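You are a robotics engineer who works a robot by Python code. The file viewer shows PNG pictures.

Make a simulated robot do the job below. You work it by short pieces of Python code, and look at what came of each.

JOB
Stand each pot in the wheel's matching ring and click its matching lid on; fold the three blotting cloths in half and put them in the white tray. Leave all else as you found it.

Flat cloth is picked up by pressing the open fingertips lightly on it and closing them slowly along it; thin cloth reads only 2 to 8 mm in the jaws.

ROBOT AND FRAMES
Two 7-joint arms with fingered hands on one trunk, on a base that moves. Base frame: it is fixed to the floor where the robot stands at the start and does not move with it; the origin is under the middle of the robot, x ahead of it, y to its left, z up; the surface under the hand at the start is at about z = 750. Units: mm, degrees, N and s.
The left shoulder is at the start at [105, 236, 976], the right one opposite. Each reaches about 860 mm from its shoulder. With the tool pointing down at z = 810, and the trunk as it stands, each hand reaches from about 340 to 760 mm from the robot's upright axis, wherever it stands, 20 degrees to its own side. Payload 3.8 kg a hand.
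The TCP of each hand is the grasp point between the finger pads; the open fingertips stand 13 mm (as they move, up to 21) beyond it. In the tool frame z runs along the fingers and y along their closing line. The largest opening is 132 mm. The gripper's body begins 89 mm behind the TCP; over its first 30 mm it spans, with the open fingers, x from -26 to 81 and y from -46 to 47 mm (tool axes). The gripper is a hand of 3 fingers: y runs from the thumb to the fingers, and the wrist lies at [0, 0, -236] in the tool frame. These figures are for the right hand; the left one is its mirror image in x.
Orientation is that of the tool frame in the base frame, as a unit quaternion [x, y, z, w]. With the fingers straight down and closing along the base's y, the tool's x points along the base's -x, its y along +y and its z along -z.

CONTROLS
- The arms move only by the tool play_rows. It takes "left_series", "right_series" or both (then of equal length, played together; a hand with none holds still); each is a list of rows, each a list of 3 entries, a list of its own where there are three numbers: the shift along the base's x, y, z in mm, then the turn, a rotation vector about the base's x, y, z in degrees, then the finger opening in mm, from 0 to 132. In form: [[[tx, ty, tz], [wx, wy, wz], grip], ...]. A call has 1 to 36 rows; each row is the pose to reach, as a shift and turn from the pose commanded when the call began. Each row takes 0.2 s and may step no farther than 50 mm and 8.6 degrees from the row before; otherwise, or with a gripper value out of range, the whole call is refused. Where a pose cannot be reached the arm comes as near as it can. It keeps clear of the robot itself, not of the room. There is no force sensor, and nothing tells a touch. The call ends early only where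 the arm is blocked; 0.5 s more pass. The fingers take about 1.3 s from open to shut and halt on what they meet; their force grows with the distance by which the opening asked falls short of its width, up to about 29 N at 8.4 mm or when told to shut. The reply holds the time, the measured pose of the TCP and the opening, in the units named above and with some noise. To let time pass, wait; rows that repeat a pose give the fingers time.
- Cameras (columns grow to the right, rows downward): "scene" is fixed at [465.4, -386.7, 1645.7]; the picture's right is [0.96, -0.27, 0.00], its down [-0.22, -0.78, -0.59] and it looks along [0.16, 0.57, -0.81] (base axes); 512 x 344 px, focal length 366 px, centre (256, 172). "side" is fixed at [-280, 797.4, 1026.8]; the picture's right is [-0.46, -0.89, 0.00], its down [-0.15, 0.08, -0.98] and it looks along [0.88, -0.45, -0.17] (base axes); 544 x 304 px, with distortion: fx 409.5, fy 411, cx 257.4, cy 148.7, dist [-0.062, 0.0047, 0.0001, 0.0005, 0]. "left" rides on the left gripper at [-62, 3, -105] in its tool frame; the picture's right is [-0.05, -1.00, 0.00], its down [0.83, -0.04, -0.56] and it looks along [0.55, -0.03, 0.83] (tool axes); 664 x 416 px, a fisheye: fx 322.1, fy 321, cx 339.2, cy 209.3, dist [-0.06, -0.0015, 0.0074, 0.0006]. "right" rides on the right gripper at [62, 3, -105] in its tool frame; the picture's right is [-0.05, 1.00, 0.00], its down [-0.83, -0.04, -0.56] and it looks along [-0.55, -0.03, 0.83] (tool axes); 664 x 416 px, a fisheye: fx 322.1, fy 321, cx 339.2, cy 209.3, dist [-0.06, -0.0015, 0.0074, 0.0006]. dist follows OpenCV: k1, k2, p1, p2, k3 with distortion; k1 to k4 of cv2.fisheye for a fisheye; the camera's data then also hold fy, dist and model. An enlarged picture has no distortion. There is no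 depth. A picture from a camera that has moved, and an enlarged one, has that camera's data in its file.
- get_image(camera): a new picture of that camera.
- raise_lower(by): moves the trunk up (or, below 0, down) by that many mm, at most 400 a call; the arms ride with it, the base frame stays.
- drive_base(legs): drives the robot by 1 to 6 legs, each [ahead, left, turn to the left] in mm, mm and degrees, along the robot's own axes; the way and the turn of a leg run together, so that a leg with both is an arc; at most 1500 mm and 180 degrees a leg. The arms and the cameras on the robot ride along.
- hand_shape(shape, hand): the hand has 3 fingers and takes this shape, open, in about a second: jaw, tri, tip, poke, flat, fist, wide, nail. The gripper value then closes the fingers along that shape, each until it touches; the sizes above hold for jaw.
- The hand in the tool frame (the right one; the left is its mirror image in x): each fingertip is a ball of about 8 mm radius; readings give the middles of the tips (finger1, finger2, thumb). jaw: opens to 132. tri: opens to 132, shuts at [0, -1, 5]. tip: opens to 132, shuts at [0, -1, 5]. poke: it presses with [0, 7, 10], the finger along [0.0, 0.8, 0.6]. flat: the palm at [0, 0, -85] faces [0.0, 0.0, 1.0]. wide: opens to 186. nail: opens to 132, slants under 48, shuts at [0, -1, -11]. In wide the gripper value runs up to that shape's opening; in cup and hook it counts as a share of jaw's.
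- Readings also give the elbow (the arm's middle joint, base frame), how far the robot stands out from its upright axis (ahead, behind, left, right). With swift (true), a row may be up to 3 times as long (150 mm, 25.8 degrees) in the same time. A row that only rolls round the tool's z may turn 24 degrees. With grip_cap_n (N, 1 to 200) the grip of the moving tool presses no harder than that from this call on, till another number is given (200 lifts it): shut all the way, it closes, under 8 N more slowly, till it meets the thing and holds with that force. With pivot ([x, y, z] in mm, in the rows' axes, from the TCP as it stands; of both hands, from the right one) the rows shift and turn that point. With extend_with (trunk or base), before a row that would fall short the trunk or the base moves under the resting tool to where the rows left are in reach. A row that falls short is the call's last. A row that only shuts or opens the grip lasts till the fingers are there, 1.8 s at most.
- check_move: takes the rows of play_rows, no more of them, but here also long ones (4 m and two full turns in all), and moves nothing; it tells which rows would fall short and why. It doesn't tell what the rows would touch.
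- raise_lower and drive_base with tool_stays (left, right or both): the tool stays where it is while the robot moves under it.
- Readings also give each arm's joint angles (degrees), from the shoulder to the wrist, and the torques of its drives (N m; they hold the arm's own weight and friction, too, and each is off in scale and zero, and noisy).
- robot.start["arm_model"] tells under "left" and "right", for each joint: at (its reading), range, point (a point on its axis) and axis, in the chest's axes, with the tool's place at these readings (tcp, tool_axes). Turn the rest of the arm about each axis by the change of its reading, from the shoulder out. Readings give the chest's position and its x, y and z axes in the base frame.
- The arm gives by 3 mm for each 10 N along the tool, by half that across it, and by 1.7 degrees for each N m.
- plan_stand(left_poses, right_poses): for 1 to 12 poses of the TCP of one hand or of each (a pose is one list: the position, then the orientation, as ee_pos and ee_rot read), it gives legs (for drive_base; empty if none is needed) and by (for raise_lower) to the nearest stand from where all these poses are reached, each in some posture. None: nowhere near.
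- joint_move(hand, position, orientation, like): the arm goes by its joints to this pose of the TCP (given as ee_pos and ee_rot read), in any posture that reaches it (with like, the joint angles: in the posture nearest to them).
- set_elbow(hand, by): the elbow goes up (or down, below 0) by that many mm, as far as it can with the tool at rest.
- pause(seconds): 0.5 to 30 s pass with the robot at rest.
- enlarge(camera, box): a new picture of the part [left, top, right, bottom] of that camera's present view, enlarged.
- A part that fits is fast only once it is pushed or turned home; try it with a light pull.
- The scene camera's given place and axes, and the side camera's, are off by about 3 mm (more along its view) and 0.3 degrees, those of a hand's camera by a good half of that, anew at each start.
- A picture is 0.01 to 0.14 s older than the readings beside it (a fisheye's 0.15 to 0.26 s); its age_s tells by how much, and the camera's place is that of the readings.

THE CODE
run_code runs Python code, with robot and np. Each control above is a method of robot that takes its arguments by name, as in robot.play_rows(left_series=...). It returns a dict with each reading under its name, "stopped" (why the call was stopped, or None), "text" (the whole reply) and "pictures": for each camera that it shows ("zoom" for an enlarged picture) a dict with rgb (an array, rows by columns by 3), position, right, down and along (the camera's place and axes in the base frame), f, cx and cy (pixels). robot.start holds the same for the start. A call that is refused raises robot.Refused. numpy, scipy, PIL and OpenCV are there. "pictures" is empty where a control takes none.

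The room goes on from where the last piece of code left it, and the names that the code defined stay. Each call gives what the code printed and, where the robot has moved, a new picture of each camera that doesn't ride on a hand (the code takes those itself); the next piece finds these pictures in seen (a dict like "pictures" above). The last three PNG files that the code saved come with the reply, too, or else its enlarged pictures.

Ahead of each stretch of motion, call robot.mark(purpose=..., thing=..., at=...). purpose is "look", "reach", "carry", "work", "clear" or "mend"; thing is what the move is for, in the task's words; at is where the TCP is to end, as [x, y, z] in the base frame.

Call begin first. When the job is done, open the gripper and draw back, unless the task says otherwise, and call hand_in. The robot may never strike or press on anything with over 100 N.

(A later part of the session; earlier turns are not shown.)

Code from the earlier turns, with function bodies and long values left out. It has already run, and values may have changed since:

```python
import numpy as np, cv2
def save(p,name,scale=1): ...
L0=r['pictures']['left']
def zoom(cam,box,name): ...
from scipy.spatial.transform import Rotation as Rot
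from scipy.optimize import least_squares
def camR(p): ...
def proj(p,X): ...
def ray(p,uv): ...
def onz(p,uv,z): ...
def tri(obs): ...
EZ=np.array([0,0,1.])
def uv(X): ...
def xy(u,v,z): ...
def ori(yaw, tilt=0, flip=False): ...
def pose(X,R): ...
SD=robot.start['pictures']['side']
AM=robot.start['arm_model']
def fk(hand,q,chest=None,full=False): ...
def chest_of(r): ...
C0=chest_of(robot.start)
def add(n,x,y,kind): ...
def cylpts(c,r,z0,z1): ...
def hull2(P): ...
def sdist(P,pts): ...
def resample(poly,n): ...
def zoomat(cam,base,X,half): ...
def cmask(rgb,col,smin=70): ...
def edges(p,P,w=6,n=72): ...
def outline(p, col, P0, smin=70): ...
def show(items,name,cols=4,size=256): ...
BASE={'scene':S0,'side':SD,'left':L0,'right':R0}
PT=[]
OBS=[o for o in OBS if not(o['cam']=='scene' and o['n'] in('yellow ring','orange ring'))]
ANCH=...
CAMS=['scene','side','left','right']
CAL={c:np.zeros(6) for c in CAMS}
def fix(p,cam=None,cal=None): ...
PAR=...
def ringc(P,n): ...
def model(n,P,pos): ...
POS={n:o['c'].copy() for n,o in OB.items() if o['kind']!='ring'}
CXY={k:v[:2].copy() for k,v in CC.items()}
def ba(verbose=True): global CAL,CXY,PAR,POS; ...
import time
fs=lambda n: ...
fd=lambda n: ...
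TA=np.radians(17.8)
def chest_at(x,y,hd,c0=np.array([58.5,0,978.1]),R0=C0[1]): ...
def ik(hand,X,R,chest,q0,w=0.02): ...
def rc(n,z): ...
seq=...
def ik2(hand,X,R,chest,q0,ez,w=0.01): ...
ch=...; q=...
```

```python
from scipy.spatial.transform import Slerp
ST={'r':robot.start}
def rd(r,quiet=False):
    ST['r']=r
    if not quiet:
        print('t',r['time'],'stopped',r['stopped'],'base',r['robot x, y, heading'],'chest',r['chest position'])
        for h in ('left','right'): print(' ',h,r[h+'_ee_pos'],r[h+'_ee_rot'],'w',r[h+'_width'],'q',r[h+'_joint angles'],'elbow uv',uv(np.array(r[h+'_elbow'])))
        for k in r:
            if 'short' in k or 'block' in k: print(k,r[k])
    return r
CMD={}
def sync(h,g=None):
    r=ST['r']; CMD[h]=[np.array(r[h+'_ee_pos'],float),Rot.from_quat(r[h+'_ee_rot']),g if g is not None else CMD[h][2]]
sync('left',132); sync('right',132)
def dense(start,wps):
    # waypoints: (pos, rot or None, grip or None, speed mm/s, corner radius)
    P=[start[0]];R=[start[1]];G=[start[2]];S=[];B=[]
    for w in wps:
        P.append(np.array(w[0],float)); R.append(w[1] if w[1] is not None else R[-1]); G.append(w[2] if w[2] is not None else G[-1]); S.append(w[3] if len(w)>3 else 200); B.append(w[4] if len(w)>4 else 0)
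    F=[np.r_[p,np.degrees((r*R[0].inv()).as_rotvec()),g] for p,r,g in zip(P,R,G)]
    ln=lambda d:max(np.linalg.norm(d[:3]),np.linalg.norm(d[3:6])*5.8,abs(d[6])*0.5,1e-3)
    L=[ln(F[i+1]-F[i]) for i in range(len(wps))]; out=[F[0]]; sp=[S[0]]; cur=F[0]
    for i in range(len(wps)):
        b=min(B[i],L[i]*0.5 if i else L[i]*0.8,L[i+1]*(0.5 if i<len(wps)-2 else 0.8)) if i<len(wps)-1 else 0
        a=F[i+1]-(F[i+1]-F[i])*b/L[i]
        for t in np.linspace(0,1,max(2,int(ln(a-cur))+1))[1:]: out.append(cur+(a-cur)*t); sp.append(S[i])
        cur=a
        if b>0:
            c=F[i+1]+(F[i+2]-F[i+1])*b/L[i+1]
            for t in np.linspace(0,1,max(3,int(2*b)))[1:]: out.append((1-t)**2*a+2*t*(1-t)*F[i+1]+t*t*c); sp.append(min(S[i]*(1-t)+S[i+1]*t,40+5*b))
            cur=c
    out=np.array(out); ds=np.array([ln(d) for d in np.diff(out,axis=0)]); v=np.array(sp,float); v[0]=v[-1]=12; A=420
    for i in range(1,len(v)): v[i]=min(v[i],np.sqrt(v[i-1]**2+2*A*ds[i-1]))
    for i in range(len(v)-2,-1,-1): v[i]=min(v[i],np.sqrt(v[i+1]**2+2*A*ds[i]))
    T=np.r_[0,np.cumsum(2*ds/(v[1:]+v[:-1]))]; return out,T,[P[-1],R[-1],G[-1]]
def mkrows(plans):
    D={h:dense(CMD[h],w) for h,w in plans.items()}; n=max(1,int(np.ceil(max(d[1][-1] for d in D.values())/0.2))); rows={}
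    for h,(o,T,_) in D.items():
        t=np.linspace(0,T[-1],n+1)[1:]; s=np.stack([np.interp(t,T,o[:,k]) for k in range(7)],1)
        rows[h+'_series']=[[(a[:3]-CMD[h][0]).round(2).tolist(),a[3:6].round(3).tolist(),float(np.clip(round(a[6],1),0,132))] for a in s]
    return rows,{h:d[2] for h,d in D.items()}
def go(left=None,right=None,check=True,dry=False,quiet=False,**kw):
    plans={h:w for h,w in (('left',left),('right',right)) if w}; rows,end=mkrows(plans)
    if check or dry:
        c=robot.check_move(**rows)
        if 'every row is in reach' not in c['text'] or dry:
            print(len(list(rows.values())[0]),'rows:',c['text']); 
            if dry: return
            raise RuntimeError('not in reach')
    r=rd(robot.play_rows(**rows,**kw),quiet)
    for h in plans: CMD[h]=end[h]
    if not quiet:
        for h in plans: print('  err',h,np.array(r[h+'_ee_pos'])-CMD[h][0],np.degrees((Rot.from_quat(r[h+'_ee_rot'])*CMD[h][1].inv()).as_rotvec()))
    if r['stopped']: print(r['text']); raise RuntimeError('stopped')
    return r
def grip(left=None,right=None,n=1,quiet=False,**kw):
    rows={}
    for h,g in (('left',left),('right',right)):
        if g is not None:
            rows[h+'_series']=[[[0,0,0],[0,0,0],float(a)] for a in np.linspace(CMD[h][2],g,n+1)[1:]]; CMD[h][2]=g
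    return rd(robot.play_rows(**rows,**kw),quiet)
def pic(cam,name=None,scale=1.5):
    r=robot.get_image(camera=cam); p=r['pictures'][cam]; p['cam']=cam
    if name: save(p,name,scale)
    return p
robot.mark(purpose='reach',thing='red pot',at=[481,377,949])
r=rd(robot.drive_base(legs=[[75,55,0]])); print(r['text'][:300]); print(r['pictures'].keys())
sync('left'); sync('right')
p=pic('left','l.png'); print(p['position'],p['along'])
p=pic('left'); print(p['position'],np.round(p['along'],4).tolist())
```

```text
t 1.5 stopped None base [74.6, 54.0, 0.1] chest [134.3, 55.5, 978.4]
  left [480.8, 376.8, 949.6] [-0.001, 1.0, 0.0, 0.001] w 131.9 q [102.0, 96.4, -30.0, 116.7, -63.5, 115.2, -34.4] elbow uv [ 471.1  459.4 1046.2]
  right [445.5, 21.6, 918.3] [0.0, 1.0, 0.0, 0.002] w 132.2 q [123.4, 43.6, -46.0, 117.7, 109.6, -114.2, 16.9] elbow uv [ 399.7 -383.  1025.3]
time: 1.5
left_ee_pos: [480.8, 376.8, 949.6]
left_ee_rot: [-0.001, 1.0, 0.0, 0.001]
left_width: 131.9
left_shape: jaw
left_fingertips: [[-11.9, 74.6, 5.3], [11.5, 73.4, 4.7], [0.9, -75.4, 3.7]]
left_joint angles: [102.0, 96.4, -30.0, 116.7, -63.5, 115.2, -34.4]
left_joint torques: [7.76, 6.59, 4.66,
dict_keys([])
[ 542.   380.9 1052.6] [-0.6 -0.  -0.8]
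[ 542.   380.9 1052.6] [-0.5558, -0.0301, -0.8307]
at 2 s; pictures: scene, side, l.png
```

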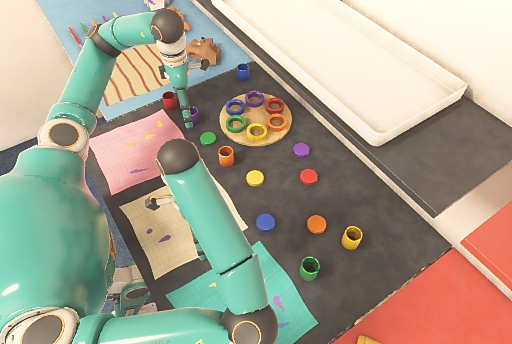

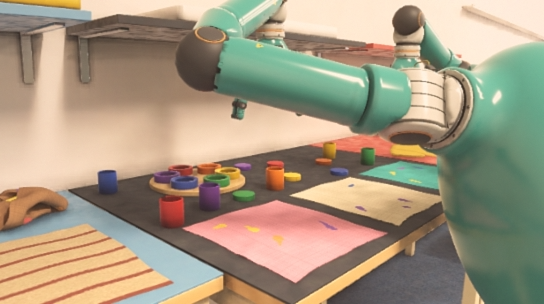

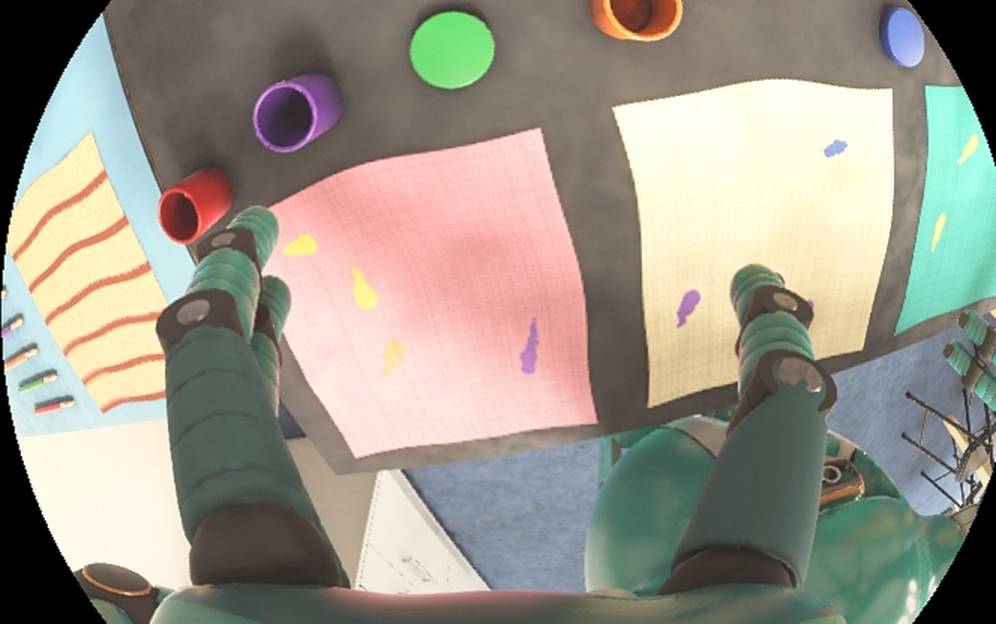

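```python
def observe(cam,names,add_=True,s=None,name=None,base=None):
    base=base or pic(cam); it=[]; new=[]
    for n in names:
        M=model(n,PAR,POS); P=proj(fix(base,cam),M); c=(P.max(0)+P.min(0))/2; half=max(44,(P.max(0)-P.min(0)).max()*0.85)
        H,W=base['rgb'].shape[:2]
        if not(0<c[0]<W and 0<c[1]<H): print(n,'out of view'); continue
        p=zoomat(cam,base,M.mean(0),half)
        if cam in('left','right'):
            k=0.5; p=dict(p); p['rgb']=cv2.resize(p['rgb'],None,fx=k,fy=k,interpolation=cv2.INTER_AREA); p['f']*=k; p['cx']=(p['cx']+.5)*k-.5; p['cy']=(p['cy']+.5)*k-.5
            if 'fy' in p: p['fy']*=k
        P=proj(fix(p,cam),M)
        try: e=outline(p,n.split()[0],P,110 if n in('yellow ring','orange ring') else 70)
        except Exception as ex: print(n,'failed',ex); continue
        if len(e)<12: print(n,'few'); continue
        o=dict(p=p,n=n,e=e,cam=cam,w=0.3 if cam in('scene','side') else 0.15); new.append(o); it.append((p,e,P))
        if n.split()[1]!='ring':
            f=least_squares(lambda a:sdist(proj(fix(p,cam),M+[a[0],a[1],0]),e),[0,0],loss='cauchy',f_scale=.7); print(n,'shift',f.x,'med',np.round(np.median(np.abs(f.fun)),2),len(e)); o['shift']=f.x
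    if add_: OBS.extend(new)
    if name and it: show(it,name)
    return new
observe('left',['red pot','purple pot','green lid','blue lid'])
X=np.r_[POS['red pot'],797]; TILT=20
robot.mark(purpose='reach',thing='red pot',at=X.tolist())
go(left=[(X+[0,-20,110],ori(30,TILT*0.9),80,200,50),(X+[0,0,42],ori(33,TILT),68,120)])
print(ST['r']['left_fingertips'])
p=pic('left','l.png'); observe('left',['red pot','purple pot'],name='o.png',base=p);
```

```text
red pot shift [ 1.3 -0.6] med 0.33 72
purple pot shift [1.  0.3] med 0.4 72
green lid shift [0.6 1. ] med 0.9 72
blue lid shift [0.1 4.7] med 0.38 66
t 4.0 stopped None base [74.9, 54.2, 0.1] chest [134.3, 55.4, 978.9]
  left [441.2, 603.4, 837.4] [-0.281, 0.945, 0.048, 0.163] w 69.6 q [93.3, 143.2, -72.7, 124.2, -78.8, 58.2, -46.4] elbow uv [ 251.9  503.7 1135.3]
  right [445.6, 21.5, 918.4] [0.0, 1.0, 0.0, 0.002] w 132.2 q [123.3, 43.6, -46.0, 117.8, 109.5, -114.2, 16.9] elbow uv [ 396.4 -384.  1025.4]
  err left [-0.4 -0.2 -1.6] [-0.3  0.3  0.1]
[[-12.1, 41.7, 5.0], [11.7, 41.8, 4.7], [-0.2, -44.5, 4.5]]
red pot shift [0.1 2.5] med 0.58 70
purple pot shift [1.  2.7] med 0.28 60
at 4 s; pictures: scene, side, l.png, o.png
```

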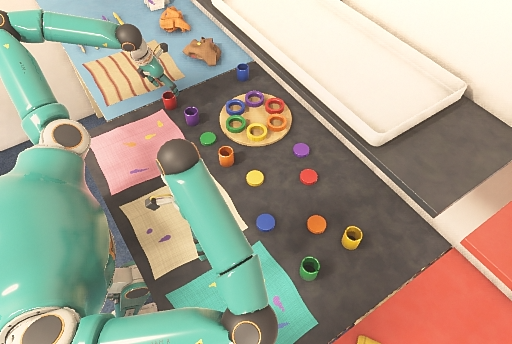

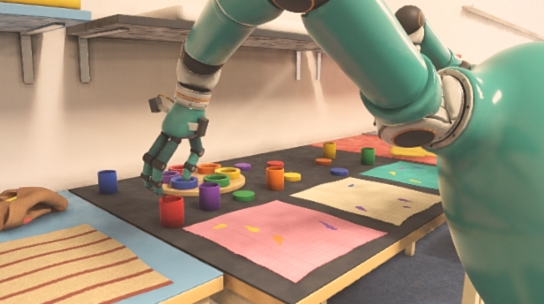

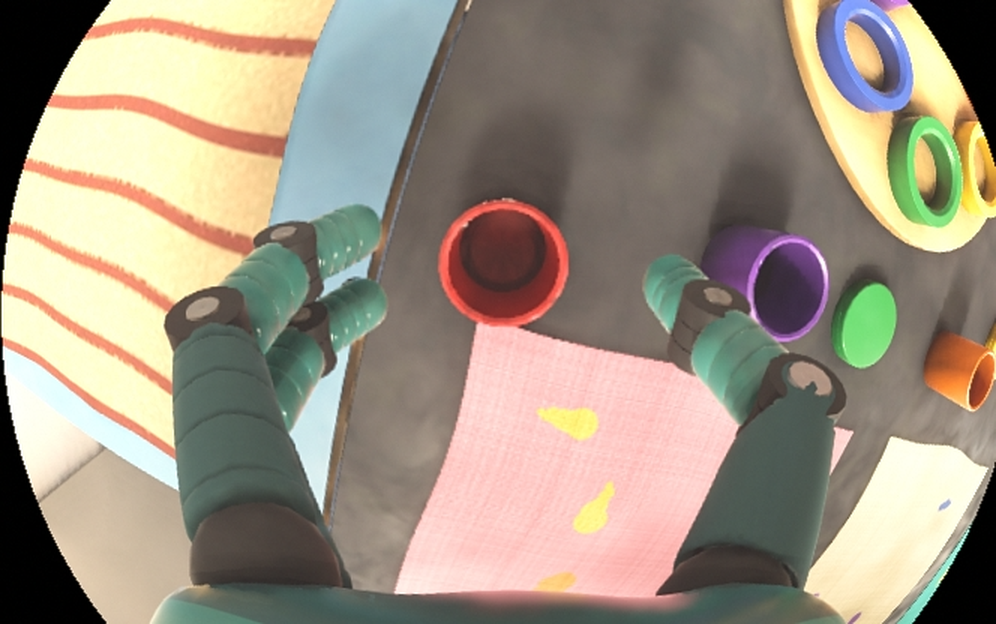

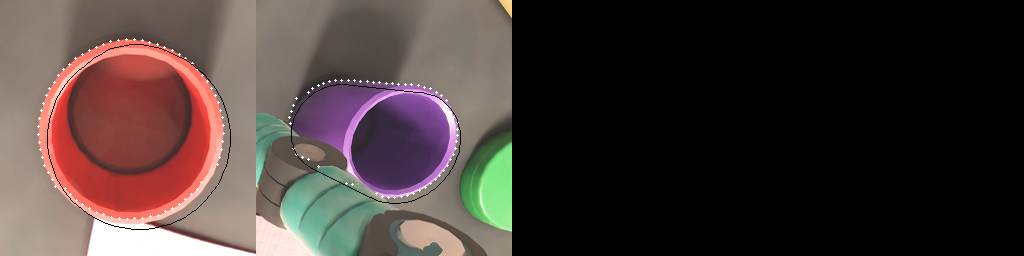

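```python
for i in range(3):
    r=robot.get_image(camera='left'); p=r['pictures']['left']; print(r.get('time'),r.get('left_ee_pos'),p['position'],p['age_s'])
print(r['text'])
observe('left',['green lid','blue ring','green ring','orange pot','red pot'],name='o.png');
t=time.time(); ba(); print(time.time()-t)
```

```text
None None [458.4 620.1 957.2] 0.204
None None [458.4 620.1 957.2] 0.204
None None [458.4 620.1 957.2] 0.204
taken
green lid shift [1.5 3.3] med 0.38 69
orange pot shift [2.6 3. ] med 0.28 69
red pot shift [0.1 2.5] med 0.57 69
scene [1.4, 1.74, -3.49, -0.25, -0.21, -0.07] [1.49, 1.44, 1.83, 0.07, 0.08, 0.07]
side [-0.55, 4.27, 0.2, 0.07, 0.12, 0.17] [1.11, 1.01, 1.16, 0.03, 0.07, 0.03]
left [-0.06, 0.18, -4.22, -0.25, 0.04, 0.06] [0.96, 0.9, 0.83, 0.1, 0.07, 0.07]
right [0.7, -1.3, -1.04, -0.02, -0.15, -0.07] [0.94, 0.9, 0.79, 0.06, 0.06, 0.06]
{'zt': (np.float64(748.9), np.float64(0.9)), 'potr': (np.float64(21.9), np.float64(0.1)), 'poth': (np.float64(49.9), np.float64(0.2)), 'lidr': (np.float64(25.5), np.float64(0.1)), 'lidh': (np.float64(11.0), np.float64(0.2)), 'ringr': (np.float64(33.0), np.float64(0.1)), 'ringh': (np.float64(18.0), np.float64(0.2)), 'wh': (np.float64(11.4), np.float64(0.2)), 'wx': (np.float64(709.8), np.float64(1.1)), 'wy': (np.float64(463.8), np.float64(1.0)), 'wr': (np.float64(78.3), np.float64(0.2)), 'wph': (np.float64(-162.8), np.float64(0.1)), 'ch': (np.float64(1.5), np.float64(0.2))}
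blue pot [723.6 685.9] [1.2 1.1] [898.6 431.9]
red pot [441.6 606.8] [0.8 0.8] [606.  442.7]
purple pot [502.2 509.1] [0.9 0.8] [633.8 331.2]
orange pot [573.  311.1] [0.9 0.9] [640.6 121. ]
green pot [690.  -93.5] [1.1 1.2] [ 628.4 -299.9]
yellow pot [826.8 -45.3] [1.3 1.2] [ 773.4 -295.9]
green lid [535.2 414.7] [0.9 0.8] [636.4 231.3]
purple lid [809.7 287.8] [1.2 1.1] [858.9  26.4]
yellow lid [639.1 222.4] [1. 1.] [676.5  16.4]
red lid [795.5 183.3] [1.2 1.1] [813.4 -68.6]
blue lid [626.4  70. ] [0.9 1. ] [ 617.8 -124.9]
orange lid [759.5  27. ] [1.1 1.1] [ 731.4 -206.5]
outl [0.5, 0.5, 0.5, 0.3, 0.3, 0.5, 0.3, 0.2, 0.2, 0.2, 0.2, 0.2, 0.5, 0.5, 0.5, 0.5, 0.5, 0.6, 0.3, 0.5, 0.5, 0.4, 0.5, 0.5, 0.5, 0.5, 0.6, 0.3, 0.3, 0.2, 0.4, 0.2, 0.2, 0.3, 0.2, 0.2, 0.3, 0.4, 0.8, 1.0, 0.4, 0.8, 0.8, 0.8, 2.3, 1.8, 0.6, 0.9, 0.8, 0.8, 2.1, 1.9]
pts [[-0.3, 0.3], [-1.4, 0.4], [-0.4, 0.1], [-0.6, -0.7], [-0.3, -0.0], [0.5, 0.0], [-1.3, -0.3], [-0.3, 0.4], [1.6, -1.2], [0.4, 1.6], [0.2, -0.5], [-0.0, -0.0], [-0.2, -0.6], [0.6, -0.9], [-0.0, -2.0], [-1.1, 0.7], [0.1, -0.7], [-0.1, 0.2], [-0.2, -0.8], [0.4, -0.4], [-0.7, -0.1], [-0.1, -0.4], [-0.3, -0.0], [-0.1, -0.0], [0.5, -0.8], [-0.0, -0.5], [-0.8, 0.3], [0.1, -0.4], [-0.2, -0.1], [-0.0, 0.3], [-0.2, -0.3], [0.1, -0.0], [0.1, -0.5], [-0.2, 0.2]]
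anch [[-1.1, -1.0], [1.8, 4.1]]
13.796958208084106
at 4 s; pictures: o.png
```

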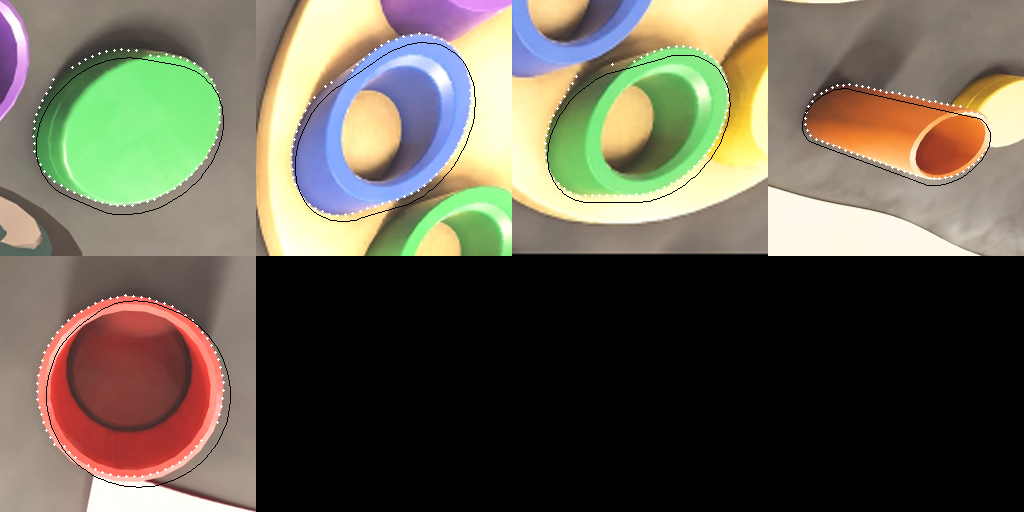

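```python
NU={}
def key(p,cam): return (cam,)+tuple(np.round(p['position'],1)) if cam in('left','right') else None
def fix2(p,a):
    R=camR(p); q=dict(p); q['position']=p['position']+a[:3]@R
    q['right'],q['down'],q['along']=Rot.from_rotvec(np.radians(a[3:])).as_matrix()@R; return q
def ba(verbose=True,iters=6):
    global CAL,PAR,POS,CXY
    for o in OBS+PT:
        k=key(o['p'],o['cam'])
        if k and k not in NU: NU[k]=np.zeros(6)
    idx={}; x=[]
    def reg(k,v): idx[k]=np.arange(len(x),len(x)+np.size(v)); x.extend(np.atleast_1d(v).tolist())
    for c in CAMS: reg(('cal',c),CAL[c])
    for k in PAR: reg(('par',k),PAR[k])
    for k in POS: reg(('pos',k),POS[k])
    for k in CXY: reg(('cx',k),CXY[k])
    for k in NU: reg(('nu',k),NU[k])
    x=np.array(x); blocks=[]
    class Vw:
        def __init__(s,x,t): s.x=x; s.t=t
        def __getitem__(s,k): v=s.x[idx[(s.t,k)]]; return v[0] if s.t=='par' else v
    def cam_of(o,x):
        k=key(o['p'],o['cam']); return fix2(o['p'],x[idx[('cal',o['cam'])]]+(x[idx[('nu',k)]] if k else 0))
    def camdeps(o):
        k=key(o['p'],o['cam']); return [('cal',o['cam'])]+([('nu',k)] if k else [])
    for o in OBS:
        kind=o['n'].split()[1]
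        pd={'ring':['zt','wh','ringr','ringh','wx','wy','wr','wph'],'in':['zt','wh','potr','poth'],'pot':['zt','potr','poth'],'lid':['zt','lidr','lidh']}[kind]
        deps=camdeps(o)+[('par',k) for k in pd]+([('pos',o['n'])] if kind!='ring' else [])
        blocks.append((lambda x,o=o:sdist(proj(cam_of(o,x),model(o['n'],Vw(x,'par'),Vw(x,'pos'))),o['e']),deps,o.get('w',.3),True))
    for o in PT:
        blocks.append((lambda x,o=o:(proj(cam_of(o,x),[*x[idx[('cx',o['k'])]],x[idx[('par','zt')]][0]+x[idx[('par','ch')]][0]])[0]-o['uv'])/1.2,camdeps(o)+[('cx',o['k']),('par','zt'),('par','ch')],1,True))
    for cam,p,X,u in ANCH: blocks.append((lambda x,cam=cam,p=p,X=X,u=u:(proj(fix2(p,x[idx[('cal',cam)]]),X)[0]-u)/3.,[('cal',cam)],1,False))
    for c in CAMS: blocks.append((lambda x,c=c:x[idx[('cal',c)]]/(np.array([3,3,6,.3,.3,.3]) if c in('scene','side') else np.array([1.8,1.8,3,.18,.18,.18])),[('cal',c)],1,False))
    for k in NU: blocks.append((lambda x,k=k:x[idx[('nu',k)]]/np.array([.5,.5,.5,.12,.12,.12]),[('nu',k)],1,False))
    blocks.append((lambda x:np.r_[(x[idx[('par','zt')]]-750)/2,x[idx[('par','ch')]]-2],[('par','zt'),('par','ch')],1,False))
    for it in range(iters):
        H=np.eye(len(x))*1e-4; g=np.zeros(len(x))
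        for f,deps,w,rb in blocks:
            ii=np.concatenate([idx[d] for d in deps]); r=f(x); J=np.zeros((len(r),len(ii)))
            for j,i in enumerate(ii): x2=x.copy(); x2[i]+=1e-3; J[:,j]=(f(x2)-r)/1e-3
            s=max(1,3-it); W=w*w*(1/(1+(r/s)**2) if rb else np.ones(len(r))); H[np.ix_(ii,ii)]+=J.T@(J*W[:,None]); g[ii]+=J.T@(W*r)
        x=x-np.linalg.solve(H,g)
    sd=np.sqrt(np.diag(np.linalg.inv(H)))
    for (t,k),i in idx.items():
        {'cal':CAL,'par':PAR,'pos':POS,'cx':CXY,'nu':NU}[t][k]=float(x[i][0]) if t=='par' else x[i].copy()
    if verbose:
        for c in CAMS: print(c,np.round(CAL[c],2).tolist(),np.round(sd[idx[('cal',c)]],2).tolist())
        print({k:(round(v,1),round(float(sd[idx[('par',k)]][0]),1)) for k,v in PAR.items()})
        print({k:POS[k].round(1).tolist() for k in POS})
        print('nu',[NU[k].round(2).tolist() for k in NU])
        print('outl',[round(float(np.median(np.abs(b[0](x)))),1) for b in blocks[:len(OBS)]])
t=time.time(); ba(); print(time.time()-t)
```

```text
scene [1.25, 1.3, -2.26, -0.23, -0.19, -0.06] [1.58, 1.4, 2.11, 0.07, 0.08, 0.08]
side [0.41, 4.14, 2.24, 0.06, 0.13, 0.17] [1.42, 1.03, 1.78, 0.03, 0.08, 0.03]
left [0.38, 0.45, -4.1, -0.15, -0.01, -0.01] [1.08, 0.96, 0.89, 0.11, 0.09, 0.1]
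right [0.58, -1.03, -0.86, -0.01, -0.12, -0.04] [1.14, 0.99, 0.94, 0.11, 0.11, 0.11]
{'zt': (749.6, 1.1), 'potr': (21.8, 0.1), 'poth': (49.8, 0.2), 'lidr': (25.4, 0.1), 'lidh': (11.0, 0.2), 'ringr': (32.9, 0.1), 'ringh': (17.9, 0.2), 'wh': (11.4, 0.2), 'wx': (708.9, 1.2), 'wy': (462.9, 1.1), 'wr': (78.1, 0.2), 'wph': (-162.8, 0.1), 'ch': (1.4, 0.2)}
{'blue pot': [722.6, 684.5], 'red pot': [441.3, 605.5], 'purple pot': [501.7, 508.1], 'orange pot': [572.4, 310.5], 'green pot': [689.4, -93.2], 'yellow pot': [826.0, -45.1], 'green lid': [534.7, 413.8], 'purple lid': [808.7, 287.2], 'yellow lid': [638.5, 222.0], 'red lid': [794.5, 183.0], 'blue lid': [625.9, 69.8], 'orange lid': [758.7, 27.0]}
nu [[-0.22, -0.26, -0.03, -0.09, 0.01, 0.1], [0.05, -0.08, -0.02, -0.0, -0.05, -0.02], [0.04, 0.11, -0.2, -0.01, -0.04, -0.01], [0.21, 0.19, 0.11, 0.03, 0.02, -0.09]]
outl [0.5, 0.5, 0.4, 0.3, 0.3, 0.4, 0.2, 0.2, 0.2, 0.2, 0.2, 0.2, 0.5, 0.5, 0.5, 0.5, 0.5, 0.6, 0.4, 0.5, 0.5, 0.4, 0.6, 0.5, 0.6, 0.5, 0.6, 0.3, 0.3, 0.3, 0.4, 0.2, 0.2, 0.2, 0.2, 0.2, 0.3, 0.4, 0.8, 1.0, 0.4, 0.5, 0.6, 0.8, 1.5, 1.7, 0.7, 0.4, 0.4, 0.5, 1.2, 1.8]
1.1497514247894287
at 4 s; pictures: none, as the robot has not moved
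```

```python
def lean(R): return R.apply([0,0,1.])
def potgrip(n,R,depth=14): return np.r_[POS[n+' pot'],800-depth]-5*lean(R)
R=ori(33,20); X=potgrip('red',R)
go(left=[(X,R,64,90)])
grip(left=0)
print(ST['r']['left_fingertips'])
p=pic('left','l.png'); observe('left',['red pot'],add_=False,base=p)
zoomat('side',SD,X+[0,0,40],70)['rgb'].shape
save(zoomat('side',SD,X+[0,0,40],80),'zs.png',1.5)
```

```text
t 5.2 stopped None base [74.9, 54.2, 0.1] chest [134.3, 55.5, 978.9]
  left [439.5, 603.3, 791.2] [-0.28, 0.945, 0.049, 0.162] w 64.8 q [90.0, 141.0, -78.6, 126.2, -85.3, 49.9, -42.1] elbow uv [ 266.7  504.6 1135.4]
  right [445.6, 21.6, 918.4] [0.0, 1.0, 0.0, 0.002] w 132.2 q [123.3, 43.6, -46.0, 117.7, 109.5, -114.2, 16.9] elbow uv [ 396.4 -384.  1025.4]
  err left [-0.3 -1.3  0.5] [-0.2  0.5  0. ]
t 7.1 stopped None base [74.9, 54.2, 0.1] chest [134.3, 55.6, 978.9]
  left [439.5, 603.4, 791.1] [-0.281, 0.945, 0.049, 0.162] w 35.6 q [90.0, 141.0, -78.6, 126.2, -85.4, 49.9, -42.1] elbow uv [ 266.7  504.6 1135.4]
  right [445.6, 21.6, 918.4] [0.0, 1.0, 0.0, 0.002] w 132.2 q [123.3, 43.6, -46.0, 117.7, 109.5, -114.2, 16.9] elbow uv [ 396.4 -384.  1025.4]
[[-11.9, 26.7, 4.7], [12.0, 26.2, 5.0], [0.4, -25.3, 4.0]]
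red pot shift [-1.5  1.8] med 0.74 68
at 7 s; pictures: scene, side, l.png, zs.png
```

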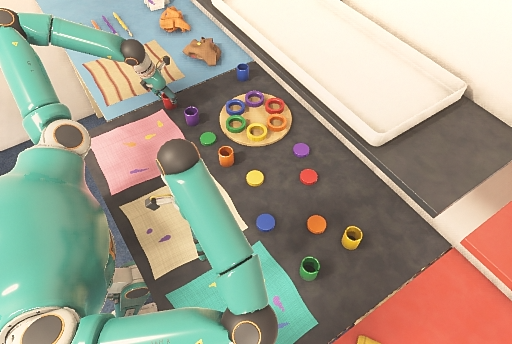

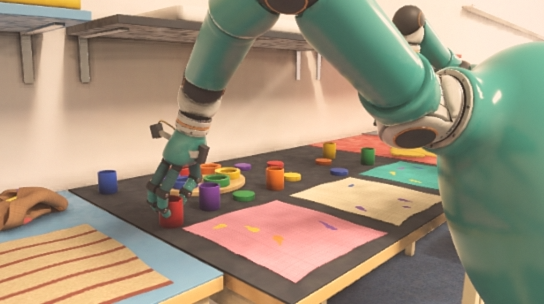

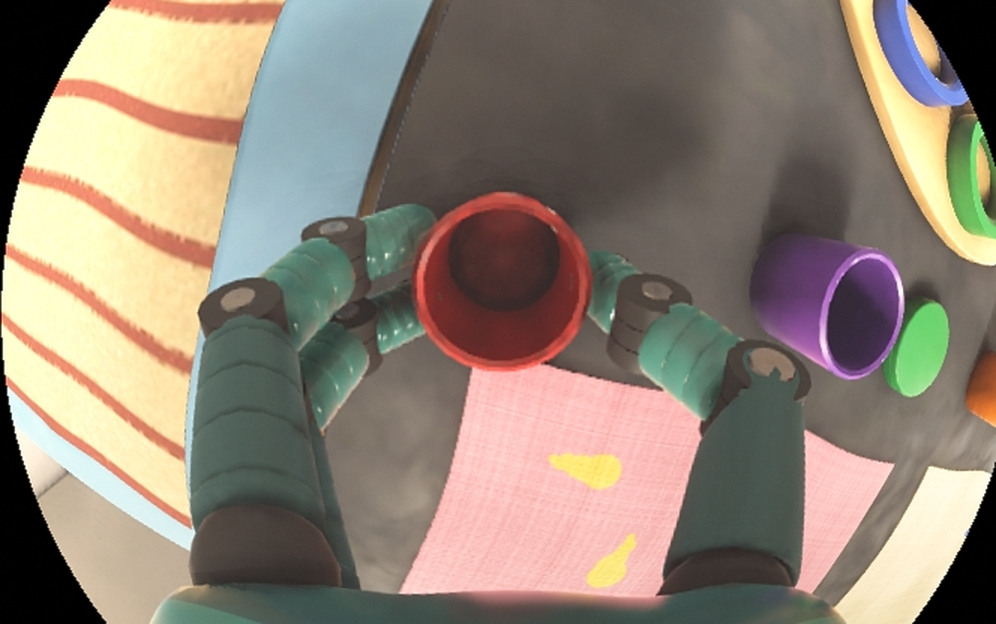

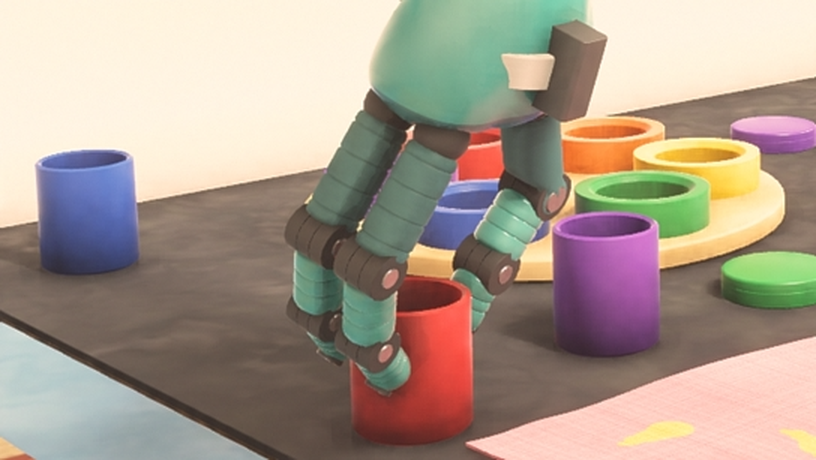

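```python
def tool_of(r,h): return np.array(r[h+'_ee_pos']),Rot.from_quat(r[h+'_ee_rot'])
tp,tR=tool_of(ST['r'],'left'); pf=fix(p,'left')
for px,xx in [((335,228),-21),((237,298),-23),((657,290),-9),((768,362),-11)]:
    d=tR.inv().apply(ray(pf,np.array(px)/1.5)[0]); o=tR.inv().apply(pf['position']-tp); print(o+d*(xx-o[0])/d[0])
def shelfgap(pts):
    g=1e9
    for a,b,ra,rb in ((pts[1],pts[3],55,52),(pts[3],pts[5],50,37)):
        for t in np.linspace(0,1,30):
            c=uv(a+(b-a)*t); r=ra+(rb-ra)*t
            d=np.hypot(max(730-c[0],0),max(1121-c[2],c[2]-1139,0))-r; g=min(g,d)
    return g
def predict(h,wps,step=3):
    o,T,_=dense(CMD[h],wps); q=np.array(ST['r'][h+'_joint angles']); ch=chest_of(ST['r']); t=np.linspace(0,T[-1],int(T[-1]/0.2)+2)
    for i,tt in enumerate(t):
        a=np.array([np.interp(tt,T,o[:,k]) for k in range(7)]); q,e=ik(h,a[:3],Rot.from_rotvec(np.radians(a[3:6]))*CMD[h][1],ch,q)
        _,_,pts=fk(h,q,ch,True)
        if i%step==0 or i==len(t)-1: print(uv(a[:3]),q.round(0),round(e,1),'elbow',uv(pts[3]),'gap',round(shelfgap(pts)))
Rr=ori(22,20); T_=rc('red',761.5+36)-5*lean(Rr)
wps=[(X+[0,0,46],None,None,120,25),(T_+[0,0,28],Rr,None,200)]
predict('left',wps)
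```

```text
[-21.   42.5  -9.8]
[-23.   50.5 -44.4]
[ -9.  -33.8 -11.6]
[-11.  -50.5 -41.6]
[603.6 441.2 790.7] [ 90. 141. -79. 126. -86.  49. -42.] 0.0 elbow [ 265.5  504.9 1133.5] gap 194
[624.7 425.3 836.2] [ 92. 139. -70. 123. -80.  59. -44.] 0.0 elbow [ 274.4  506.2 1130.6] gap 157
[714.6 357.5 834.2] [ 92. 117. -59. 110. -87.  71. -37.] 0.0 elbow [ 384.   502.5 1080.9] gap 78
[805.4 289.  832.2] [100.  95. -57.  92. -96.  81. -41.] 0.0 elbow [ 483.3  451.9 1026.1] gap 30
[885.  229.  830.4] [ 109.   76.  -60.   68. -103.   84.  -50.] 0.0 elbow [ 548.2  368.9 1003.7] gap 32
[892.8 223.1 830.2] [ 110.   74.  -60.   65. -103.   84.  -52.] 0.0 elbow [ 553.4  358.5 1002.9] gap 32
at 7 s; pictures: none, as the robot has not moved
```

```python
robot.mark(purpose='carry',thing='red pot',at=T_.tolist())
mid=X+[0,0,46]+0.68*(T_+[0,0,28]-X-[0,0,46])
go(left=[(X+[0,0,46],None,None,120,25),(mid,ori(25.5,20),None,200)])
def gapnow(h='left'):
    _,_,pts=fk(h,ST['r'][h+'_joint angles'],chest_of(ST['r']),True); print('shelf gap',round(shelfgap(pts),1))
gapnow()
p=pic('left','l.png'); observe('left',['red ring','purple ring','green ring'],name='o.png',base=p); ba()
```

```text
t 9.6 stopped None base [74.9, 54.2, 0.1] chest [135.2, 55.6, 978.2]
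  left [674.1, 523.3, 832.6] [-0.217, 0.961, 0.038, 0.168] w 35.5 q [98.3, 95.6, -55.7, 92.5, -96.1, 81.7, -40.6] elbow uv [ 479.8  455.7 1026.7]
  right [445.7, 21.6, 918.4] [0.0, 1.0, 0.0, 0.002] w 132.2 q [123.6, 43.6, -45.9, 117.6, 109.7, -114.3, 17.0] elbow uv [ 399.4 -384.1 1024.5]
  err left [ 1.7 -0.2  0.3] [-0.1  0.2 -0.1]
shelf gap 29.0
scene [1.4, 1.43, -3.33, -0.23, -0.21, -0.07] [1.54, 1.4, 1.94, 0.07, 0.08, 0.07]
side [-0.15, 4.31, 1.48, 0.06, 0.11, 0.17] [1.32, 1.02, 1.6, 0.03, 0.08, 0.03]
left [0.14, 0.23, -4.32, -0.15, -0.0, -0.01] [1.06, 0.94, 0.86, 0.11, 0.09, 0.09]
right [0.32, -0.96, -0.81, -0.01, -0.12, -0.05] [1.11, 0.98, 0.93, 0.11, 0.11, 0.11]
{'zt': (749.2, 1.0), 'potr': (21.9, 0.1), 'poth': (49.9, 0.2), 'lidr': (25.5, 0.1), 'lidh': (11.0, 0.2), 'ringr': (32.9, 0.1), 'ringh': (18.0, 0.2), 'wh': (11.4, 0.2), 'wx': (709.6, 1.1), 'wy': (463.1, 1.1), 'wr': (78.2, 0.2), 'wph': (-162.8, 0.1), 'ch': (1.4, 0.2)}
{'blue pot': [723.4, 685.0], 'red pot': [441.6, 606.0], 'purple pot': [502.1, 508.4], 'orange pot': [572.9, 310.6], 'green pot': [689.9, -93.7], 'yellow pot': [826.7, -45.5], 'green lid': [535.2, 414.0], 'purple lid': [809.5, 287.2], 'yellow lid': [639.0, 222.0], 'red lid': [795.3, 182.9], 'blue lid': [626.4, 69.6], 'orange lid': [759.3, 26.7]}
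nu [[-0.15, -0.29, -0.03, -0.1, -0.0, 0.09], [0.02, -0.07, -0.02, -0.0, -0.05, -0.02], [0.08, 0.05, -0.22, -0.03, -0.04, -0.02], [0.25, 0.03, 0.12, 0.01, 0.02, -0.08], [-0.16, 0.22, 0.01, 0.05, 0.03, 0.0]]
outl [0.5, 0.6, 0.4, 0.3, 0.3, 0.4, 0.2, 0.2, 0.2, 0.2, 0.2, 0.2, 0.5, 0.5, 0.5, 0.5, 0.5, 0.6, 0.4, 0.5, 0.5, 0.4, 0.6, 0.5, 0.6, 0.5, 0.6, 0.3, 0.3, 0.3, 0.4, 0.2, 0.2, 0.3, 0.2, 0.2, 0.3, 0.4, 0.8, 1.0, 0.4, 0.5, 0.7, 0.8, 1.5, 1.9, 0.9, 0.3, 0.4, 0.4, 1.1, 1.9, 0.2, 0.2, 0.7]
at 10 s; pictures: scene, side, l.png, o.png
```

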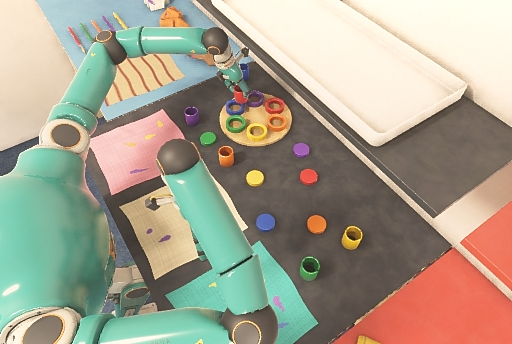

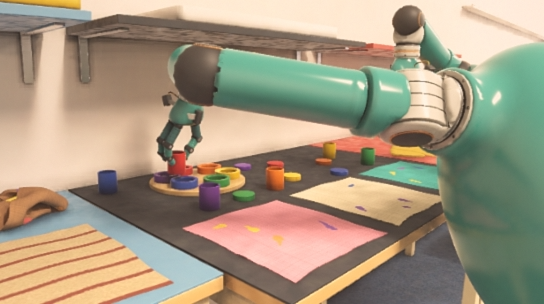

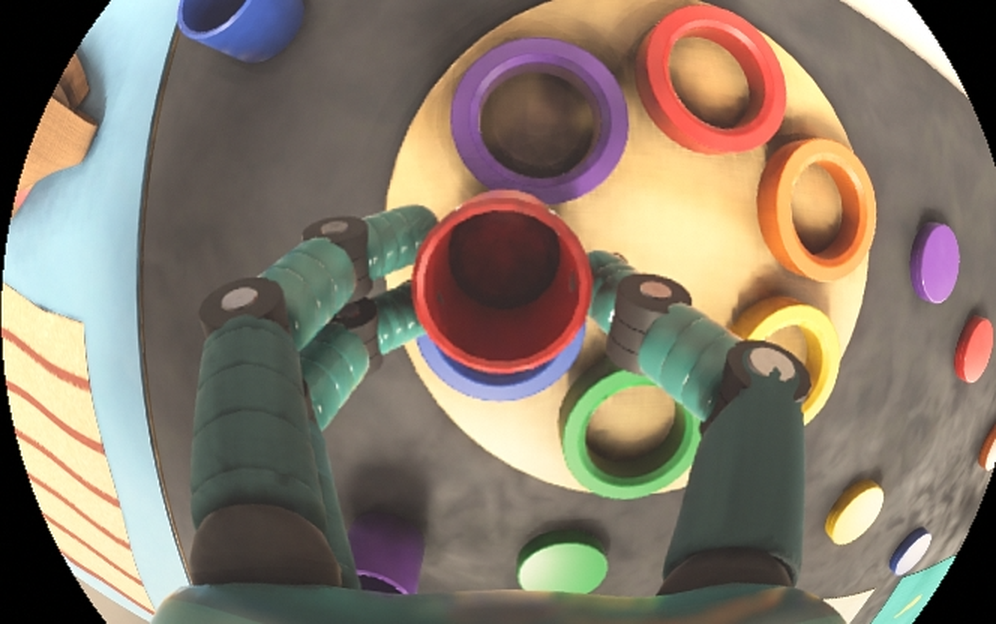

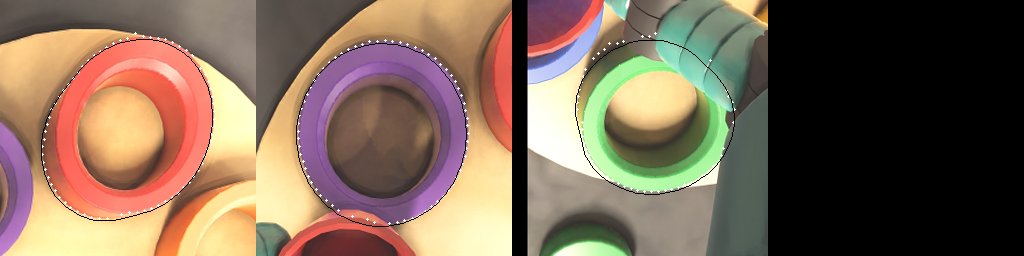

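```python
def cyl6(a,r,h):
    M=cylpts((0,0),r,0,h); return Rot.from_rotvec(np.radians([a[3],a[4],0])).apply(M)+a[:3]
def nearpic(cam,M,base=None):
    base=base or (BASE[cam] if cam in('scene','side') else pic(cam)); P=proj(fix(base,cam),M); half=max(44,(P.max(0)-P.min(0)).max()*0.8)
    p=dict(zoomat(cam,base,M.mean(0),half))
    if cam in('left','right'):
        k=0.5; p['rgb']=cv2.resize(p['rgb'],None,fx=k,fy=k,interpolation=cv2.INTER_AREA); p['f']*=k; p['cx']=(p['cx']+.5)*k-.5; p['cy']=(p['cy']+.5)*k-.5
        if 'fy' in p: p['fy']*=k
    return p
def goodedges(p,col,P,w,smin=60):
    e=edges(p,P,w,100); c=P.mean(0); m=cmask(p['rgb'],col,smin); d=e-c; d/=np.linalg.norm(d,axis=1,keepdims=True)
    def at(q): q=np.round(q).astype(int); return m[np.clip(q[:,1],0,m.shape[0]-1),np.clip(q[:,0],0,m.shape[1]-1)]
    return e[at(e-3*d)&~at(e+3.5*d)] if len(e) else e
def fit_held(col,kind,a0,cams=('scene','side','left'),name='h.png',prior=(5,5,2,3,3)):
    r,h=PAR[kind+'r'],PAR[kind+'h']; a0=np.array(a0,float); a=a0.copy(); ps={c:fix(nearpic(c,cyl6(a,r,h)),c) for c in cams}
    for w in (14,8,4):
        E={c:goodedges(ps[c],col,proj(ps[c],cyl6(a,r,h)),w if c=='left' else max(4,w*.6)) for c in cams}; E={c:e for c,e in E.items() if len(e)>8}
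        def f(x):
            out=[(x[:5]-a0)/np.array(prior)]
            for i,c in enumerate(cams):
                out.append(x[5+2*i:7+2*i]/(2.0 if c!='left' else 1.0))
                if c in E: d=sdist(proj(ps[c],cyl6(x[:5],r,h))+x[5+2*i:7+2*i],E[c])/(1 if w==4 else 2); out.append(0.5*np.sign(d)*np.sqrt(np.log1p(d*d)))
            return np.concatenate(out)
        s=least_squares(f,np.r_[a,np.zeros(2*len(cams))]); a=s.x[:5]
    sd=np.sqrt(np.diag(np.linalg.inv(s.jac.T@s.jac)))[:5]
    print(col,kind,'bottom',a[:3],'tilt',a[3:],'sd',sd,'px off',s.x[5:],{c:len(e) for c,e in E.items()})
    if name: show([(ps[c],E[c],proj(ps[c],cyl6(a,r,h))) for c in E],name,cols=3,size=330)
    return a
tp,tR=tool_of(ST['r'],'left')
a=fit_held('red','pot',np.r_[tp+5*lean(tR)-[0,0,36],0,0]); print('bottom - tcp',a[:3]-tp)
```

```text
red pot bottom [677.7 527.5 791. ] tilt [ 0.5 -3.5] sd [0.3 0.4 0.3 0.4 0.3] px off [-0.2 -1.8 -0.7 -1.3  0.1  0. ] {'scene': 59, 'side': 60, 'left': 94}
bottom - tcp [  3.6   4.2 -41.6]
at 10 s; pictures: h.png
```

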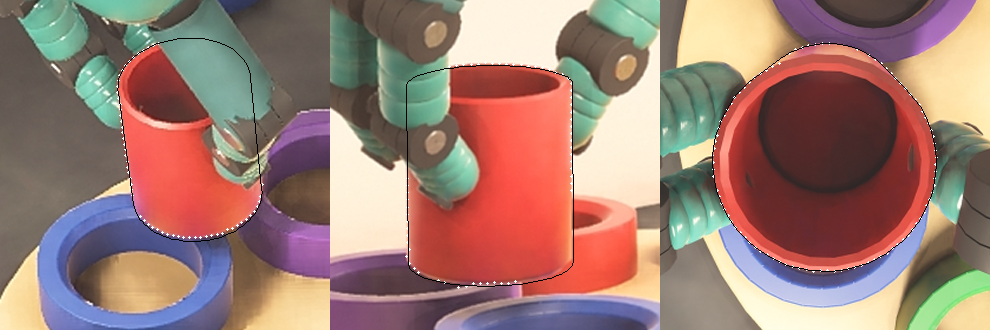

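```python
def inhand(a,h='left'):
    tp,tR=tool_of(ST['r'],h); return tR.inv().apply(a[:3]-tp),tR.inv().apply(Rot.from_rotvec(np.radians([a[3],a[4],0])).apply([0,0,1.]))
def upright(ih,R):
    ax=R.apply(ih[1]); v=np.cross(ax,EZ); return Rot.from_rotvec(v/max(np.linalg.norm(v),1e-9)*np.arcsin(np.linalg.norm(v)))*R
def held_pred(ih,h='left'):
    tp,tR=tool_of(ST['r'],h); ax=tR.apply(ih[1]); return np.r_[tp+tR.apply(ih[0]),np.degrees(np.cross(EZ,ax))[:2]]
IH=inhand(a); Rr=upright(IH,ori(22,20)); Xr=rc('red',786)-Rr.apply(IH[0])
go(left=[(Xr,Rr,None,160)]); gapnow()
a=fit_held('red','pot',held_pred(IH)); print('to ring',rc('red',0)[:2]-a[:2])
p=pic('left','l.png'); 
def ringshift(p0,names):
    new=observe('left',[n+' ring' for n in names],base=p0)
    f=least_squares(lambda a:np.concatenate([sdist(proj(fix(o['p'],'left'),model(o['n'],PAR,POS)+[a[0],a[1],0]),o['e']) for o in new]),[0,0],loss='cauchy',f_scale=.7); print('wheel seen shifted by',f.x); return f.x
ringshift(p,['purple','blue','green'])
```

```text
t 11.2 stopped None base [74.9, 54.2, 0.1] chest [135.1, 55.6, 978.4]
  left [783.6, 480.0, 827.5] [-0.187, 0.972, 0.039, 0.139] w 35.5 q [110.6, 69.8, -58.4, 58.3, -104.5, 88.4, -55.1] elbow uv [ 559.7  337.8 1000.4]
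  right [445.5, 21.7, 918.5] [0.0, 1.0, 0.0, 0.002] w 132.2 q [123.5, 43.6, -46.0, 117.6, 109.7, -114.3, 17.0] elbow uv [ 399.4 -384.1 1024.5]
  err left [ 0.6 -2.4 -0.3] [0.3 0.  0. ]
shelf gap 29.2
red pot bottom [785.1 485.5 787.7] tilt [0.7 0.1] sd [0.6 0.5 0.4 0.5 0.8] px off [ 0.7 -0.3 -0.4  1.   0.   0.2] {'scene': 51, 'side': 63, 'left': 60}
to ring [-0.8  0.6]
wheel seen shifted by [-0.8  0.2]
at 11 s; pictures: scene, side, h.png, l.png
```

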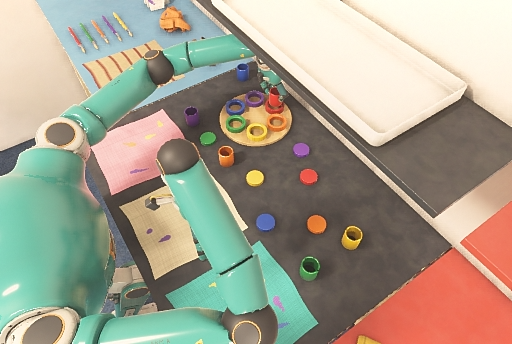

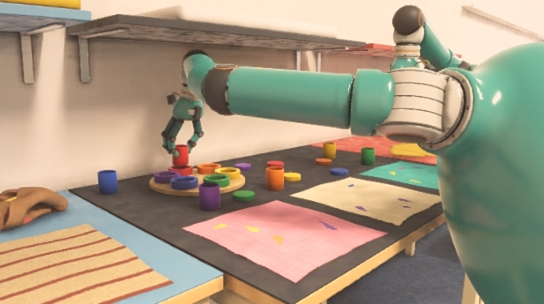

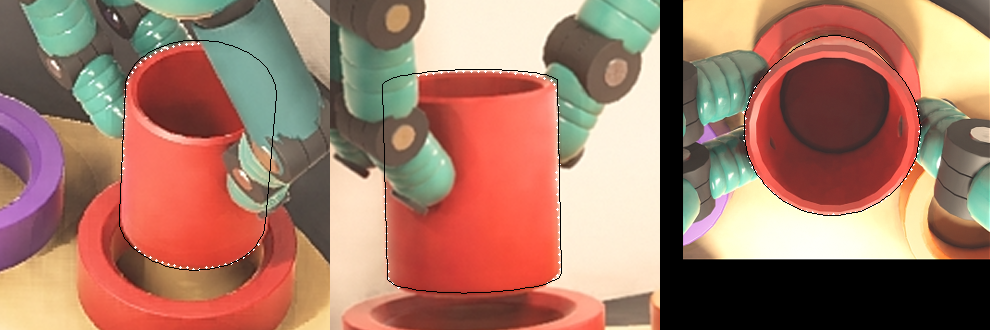

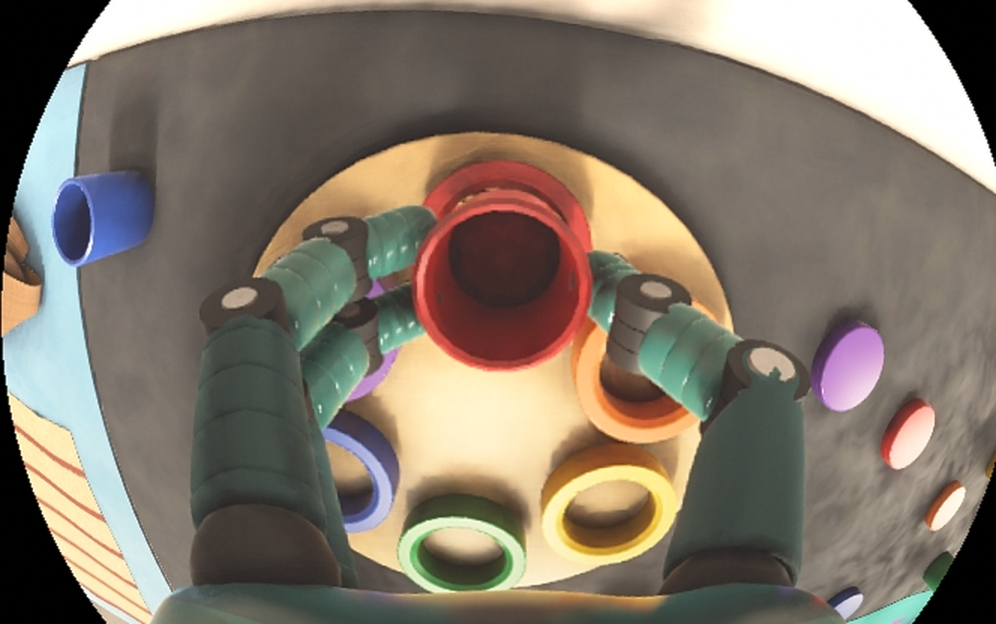

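```python
IH=inhand(a); c=CMD['left'][0]+[-1.3,0.7,0]
go(left=[(c+[0,0,-5],None,None,50,3),(c+[0,0,-26.5],None,None,45)]); print(ST['r']['left_joint torques'])
a=fit_held('red','pot',held_pred(IH)); print('to ring',rc('red',0)[:2]-a[:2])
```

```text
t 12.4 stopped None base [74.9, 54.2, 0.1] chest [135.1, 55.5, 978.4]
  left [781.9, 482.9, 802.5] [-0.188, 0.971, 0.038, 0.14] w 35.3 q [107.4, 70.3, -58.4, 60.5, -104.5, 85.7, -53.7] elbow uv [561.3 342.  989.2]
  right [445.6, 21.5, 918.5] [0.0, 1.0, 0.0, 0.002] w 132.2 q [123.5, 43.6, -45.9, 117.7, 109.7, -114.3, 17.0] elbow uv [ 399.4 -384.1 1024.5]
  err left [ 0.2 -0.2  1.2] [ 0.2 -0.1  0.1]
[14.12, 7.47, 4.97, 1.25, 0.02, -0.14, -0.03]
red pot bottom [783.3 486.1 762.3] tilt [1.1 0.5] sd [1.  0.8 0.4 1.  1.3] px off [-0.6  1.2 -1.4  1.4  0.2  0.1] {'scene': 22, 'side': 37, 'left': 58}
to ring [1.  0.1]
at 12 s; pictures: scene, side, h.png
```

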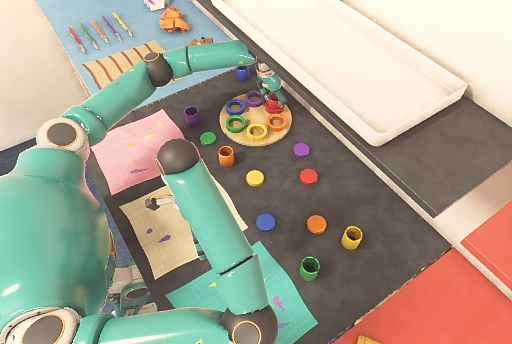

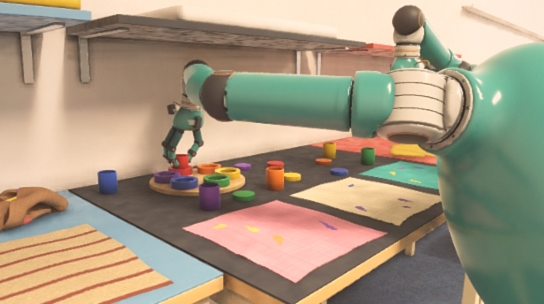

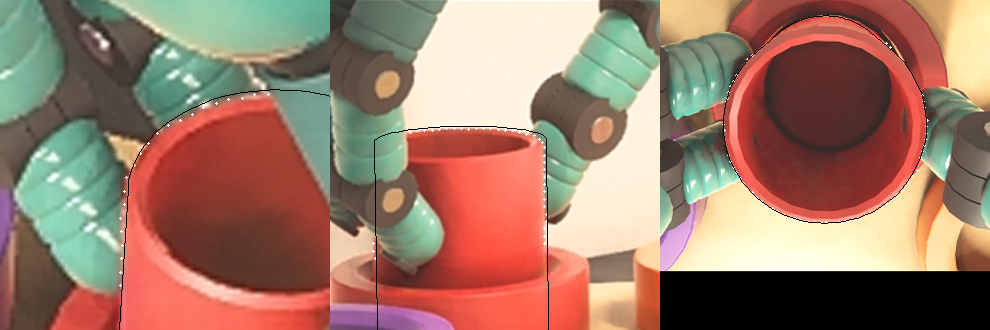

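```python
def release(col,g=58):
    c=CMD['left'][0]; robot.mark(purpose='clear',thing=col,at=(c+[0,0,36]).tolist()); grip(left=g,quiet=True)
release('red pot')
c=CMD['left'][0].copy(); R=ori(22,18); X=potgrip('purple',R)
robot.mark(purpose='reach',thing='purple pot',at=X.tolist())
wps=[(c+[0,0,42],None,60,120,14),(X+[0,0,52],R,66,210,22),(X,R,64,100)]
predict('left',wps,4)
go(left=wps)
observe('left',['purple pot'],add_=True,name='o.png')
```

```text
[892.  221.  801.3] [ 107.   70.  -58.   60. -104.   86.  -54.] 0.0 elbow [560.9 344.8 987.1] gap 56
[850.9 238.3 843.2] [ 107.   80.  -56.   74. -101.   90.  -49.] 0.0 elbow [ 537.6  388.1 1007.4] gap 14
[704.7 299.8 842.9] [ 96. 111. -56. 113. -87.  78. -37.] 0.0 elbow [ 411.8  493.8 1066.4] gap 73
[632.  330.5 800.5] [ 94. 127. -67. 129. -88.  62. -35.] 0.0 elbow [ 337.1  510.3 1101.5] gap 159
[632.  330.5 790.8] [ 93. 126. -68. 130. -90.  61. -34.] 0.0 elbow [ 340.   510.  1100.4] gap 164
t 16.5 stopped None base [74.9, 54.2, 0.1] chest [135.2, 55.2, 978.8]
  left [499.8, 507.2, 790.6] [-0.19, 0.969, 0.031, 0.152] w 64.2 q [89.0, 126.8, -64.7, 129.5, -88.9, 60.0, -33.4] elbow uv [ 342.5  506.1 1105.7]
  right [445.6, 21.5, 918.4] [0.0, 1.0, 0.0, 0.002] w 132.2 q [123.4, 43.6, -46.0, 117.7, 109.6, -114.2, 17.0] elbow uv [ 399.4 -384.1 1024.5]
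  err left [-0.9 -0.6 -0.2] [0.1 0.2 0.2]
purple pot shift [-0.  -1.5] med 0.23 72
at 17 s; pictures: scene, side, o.png
```

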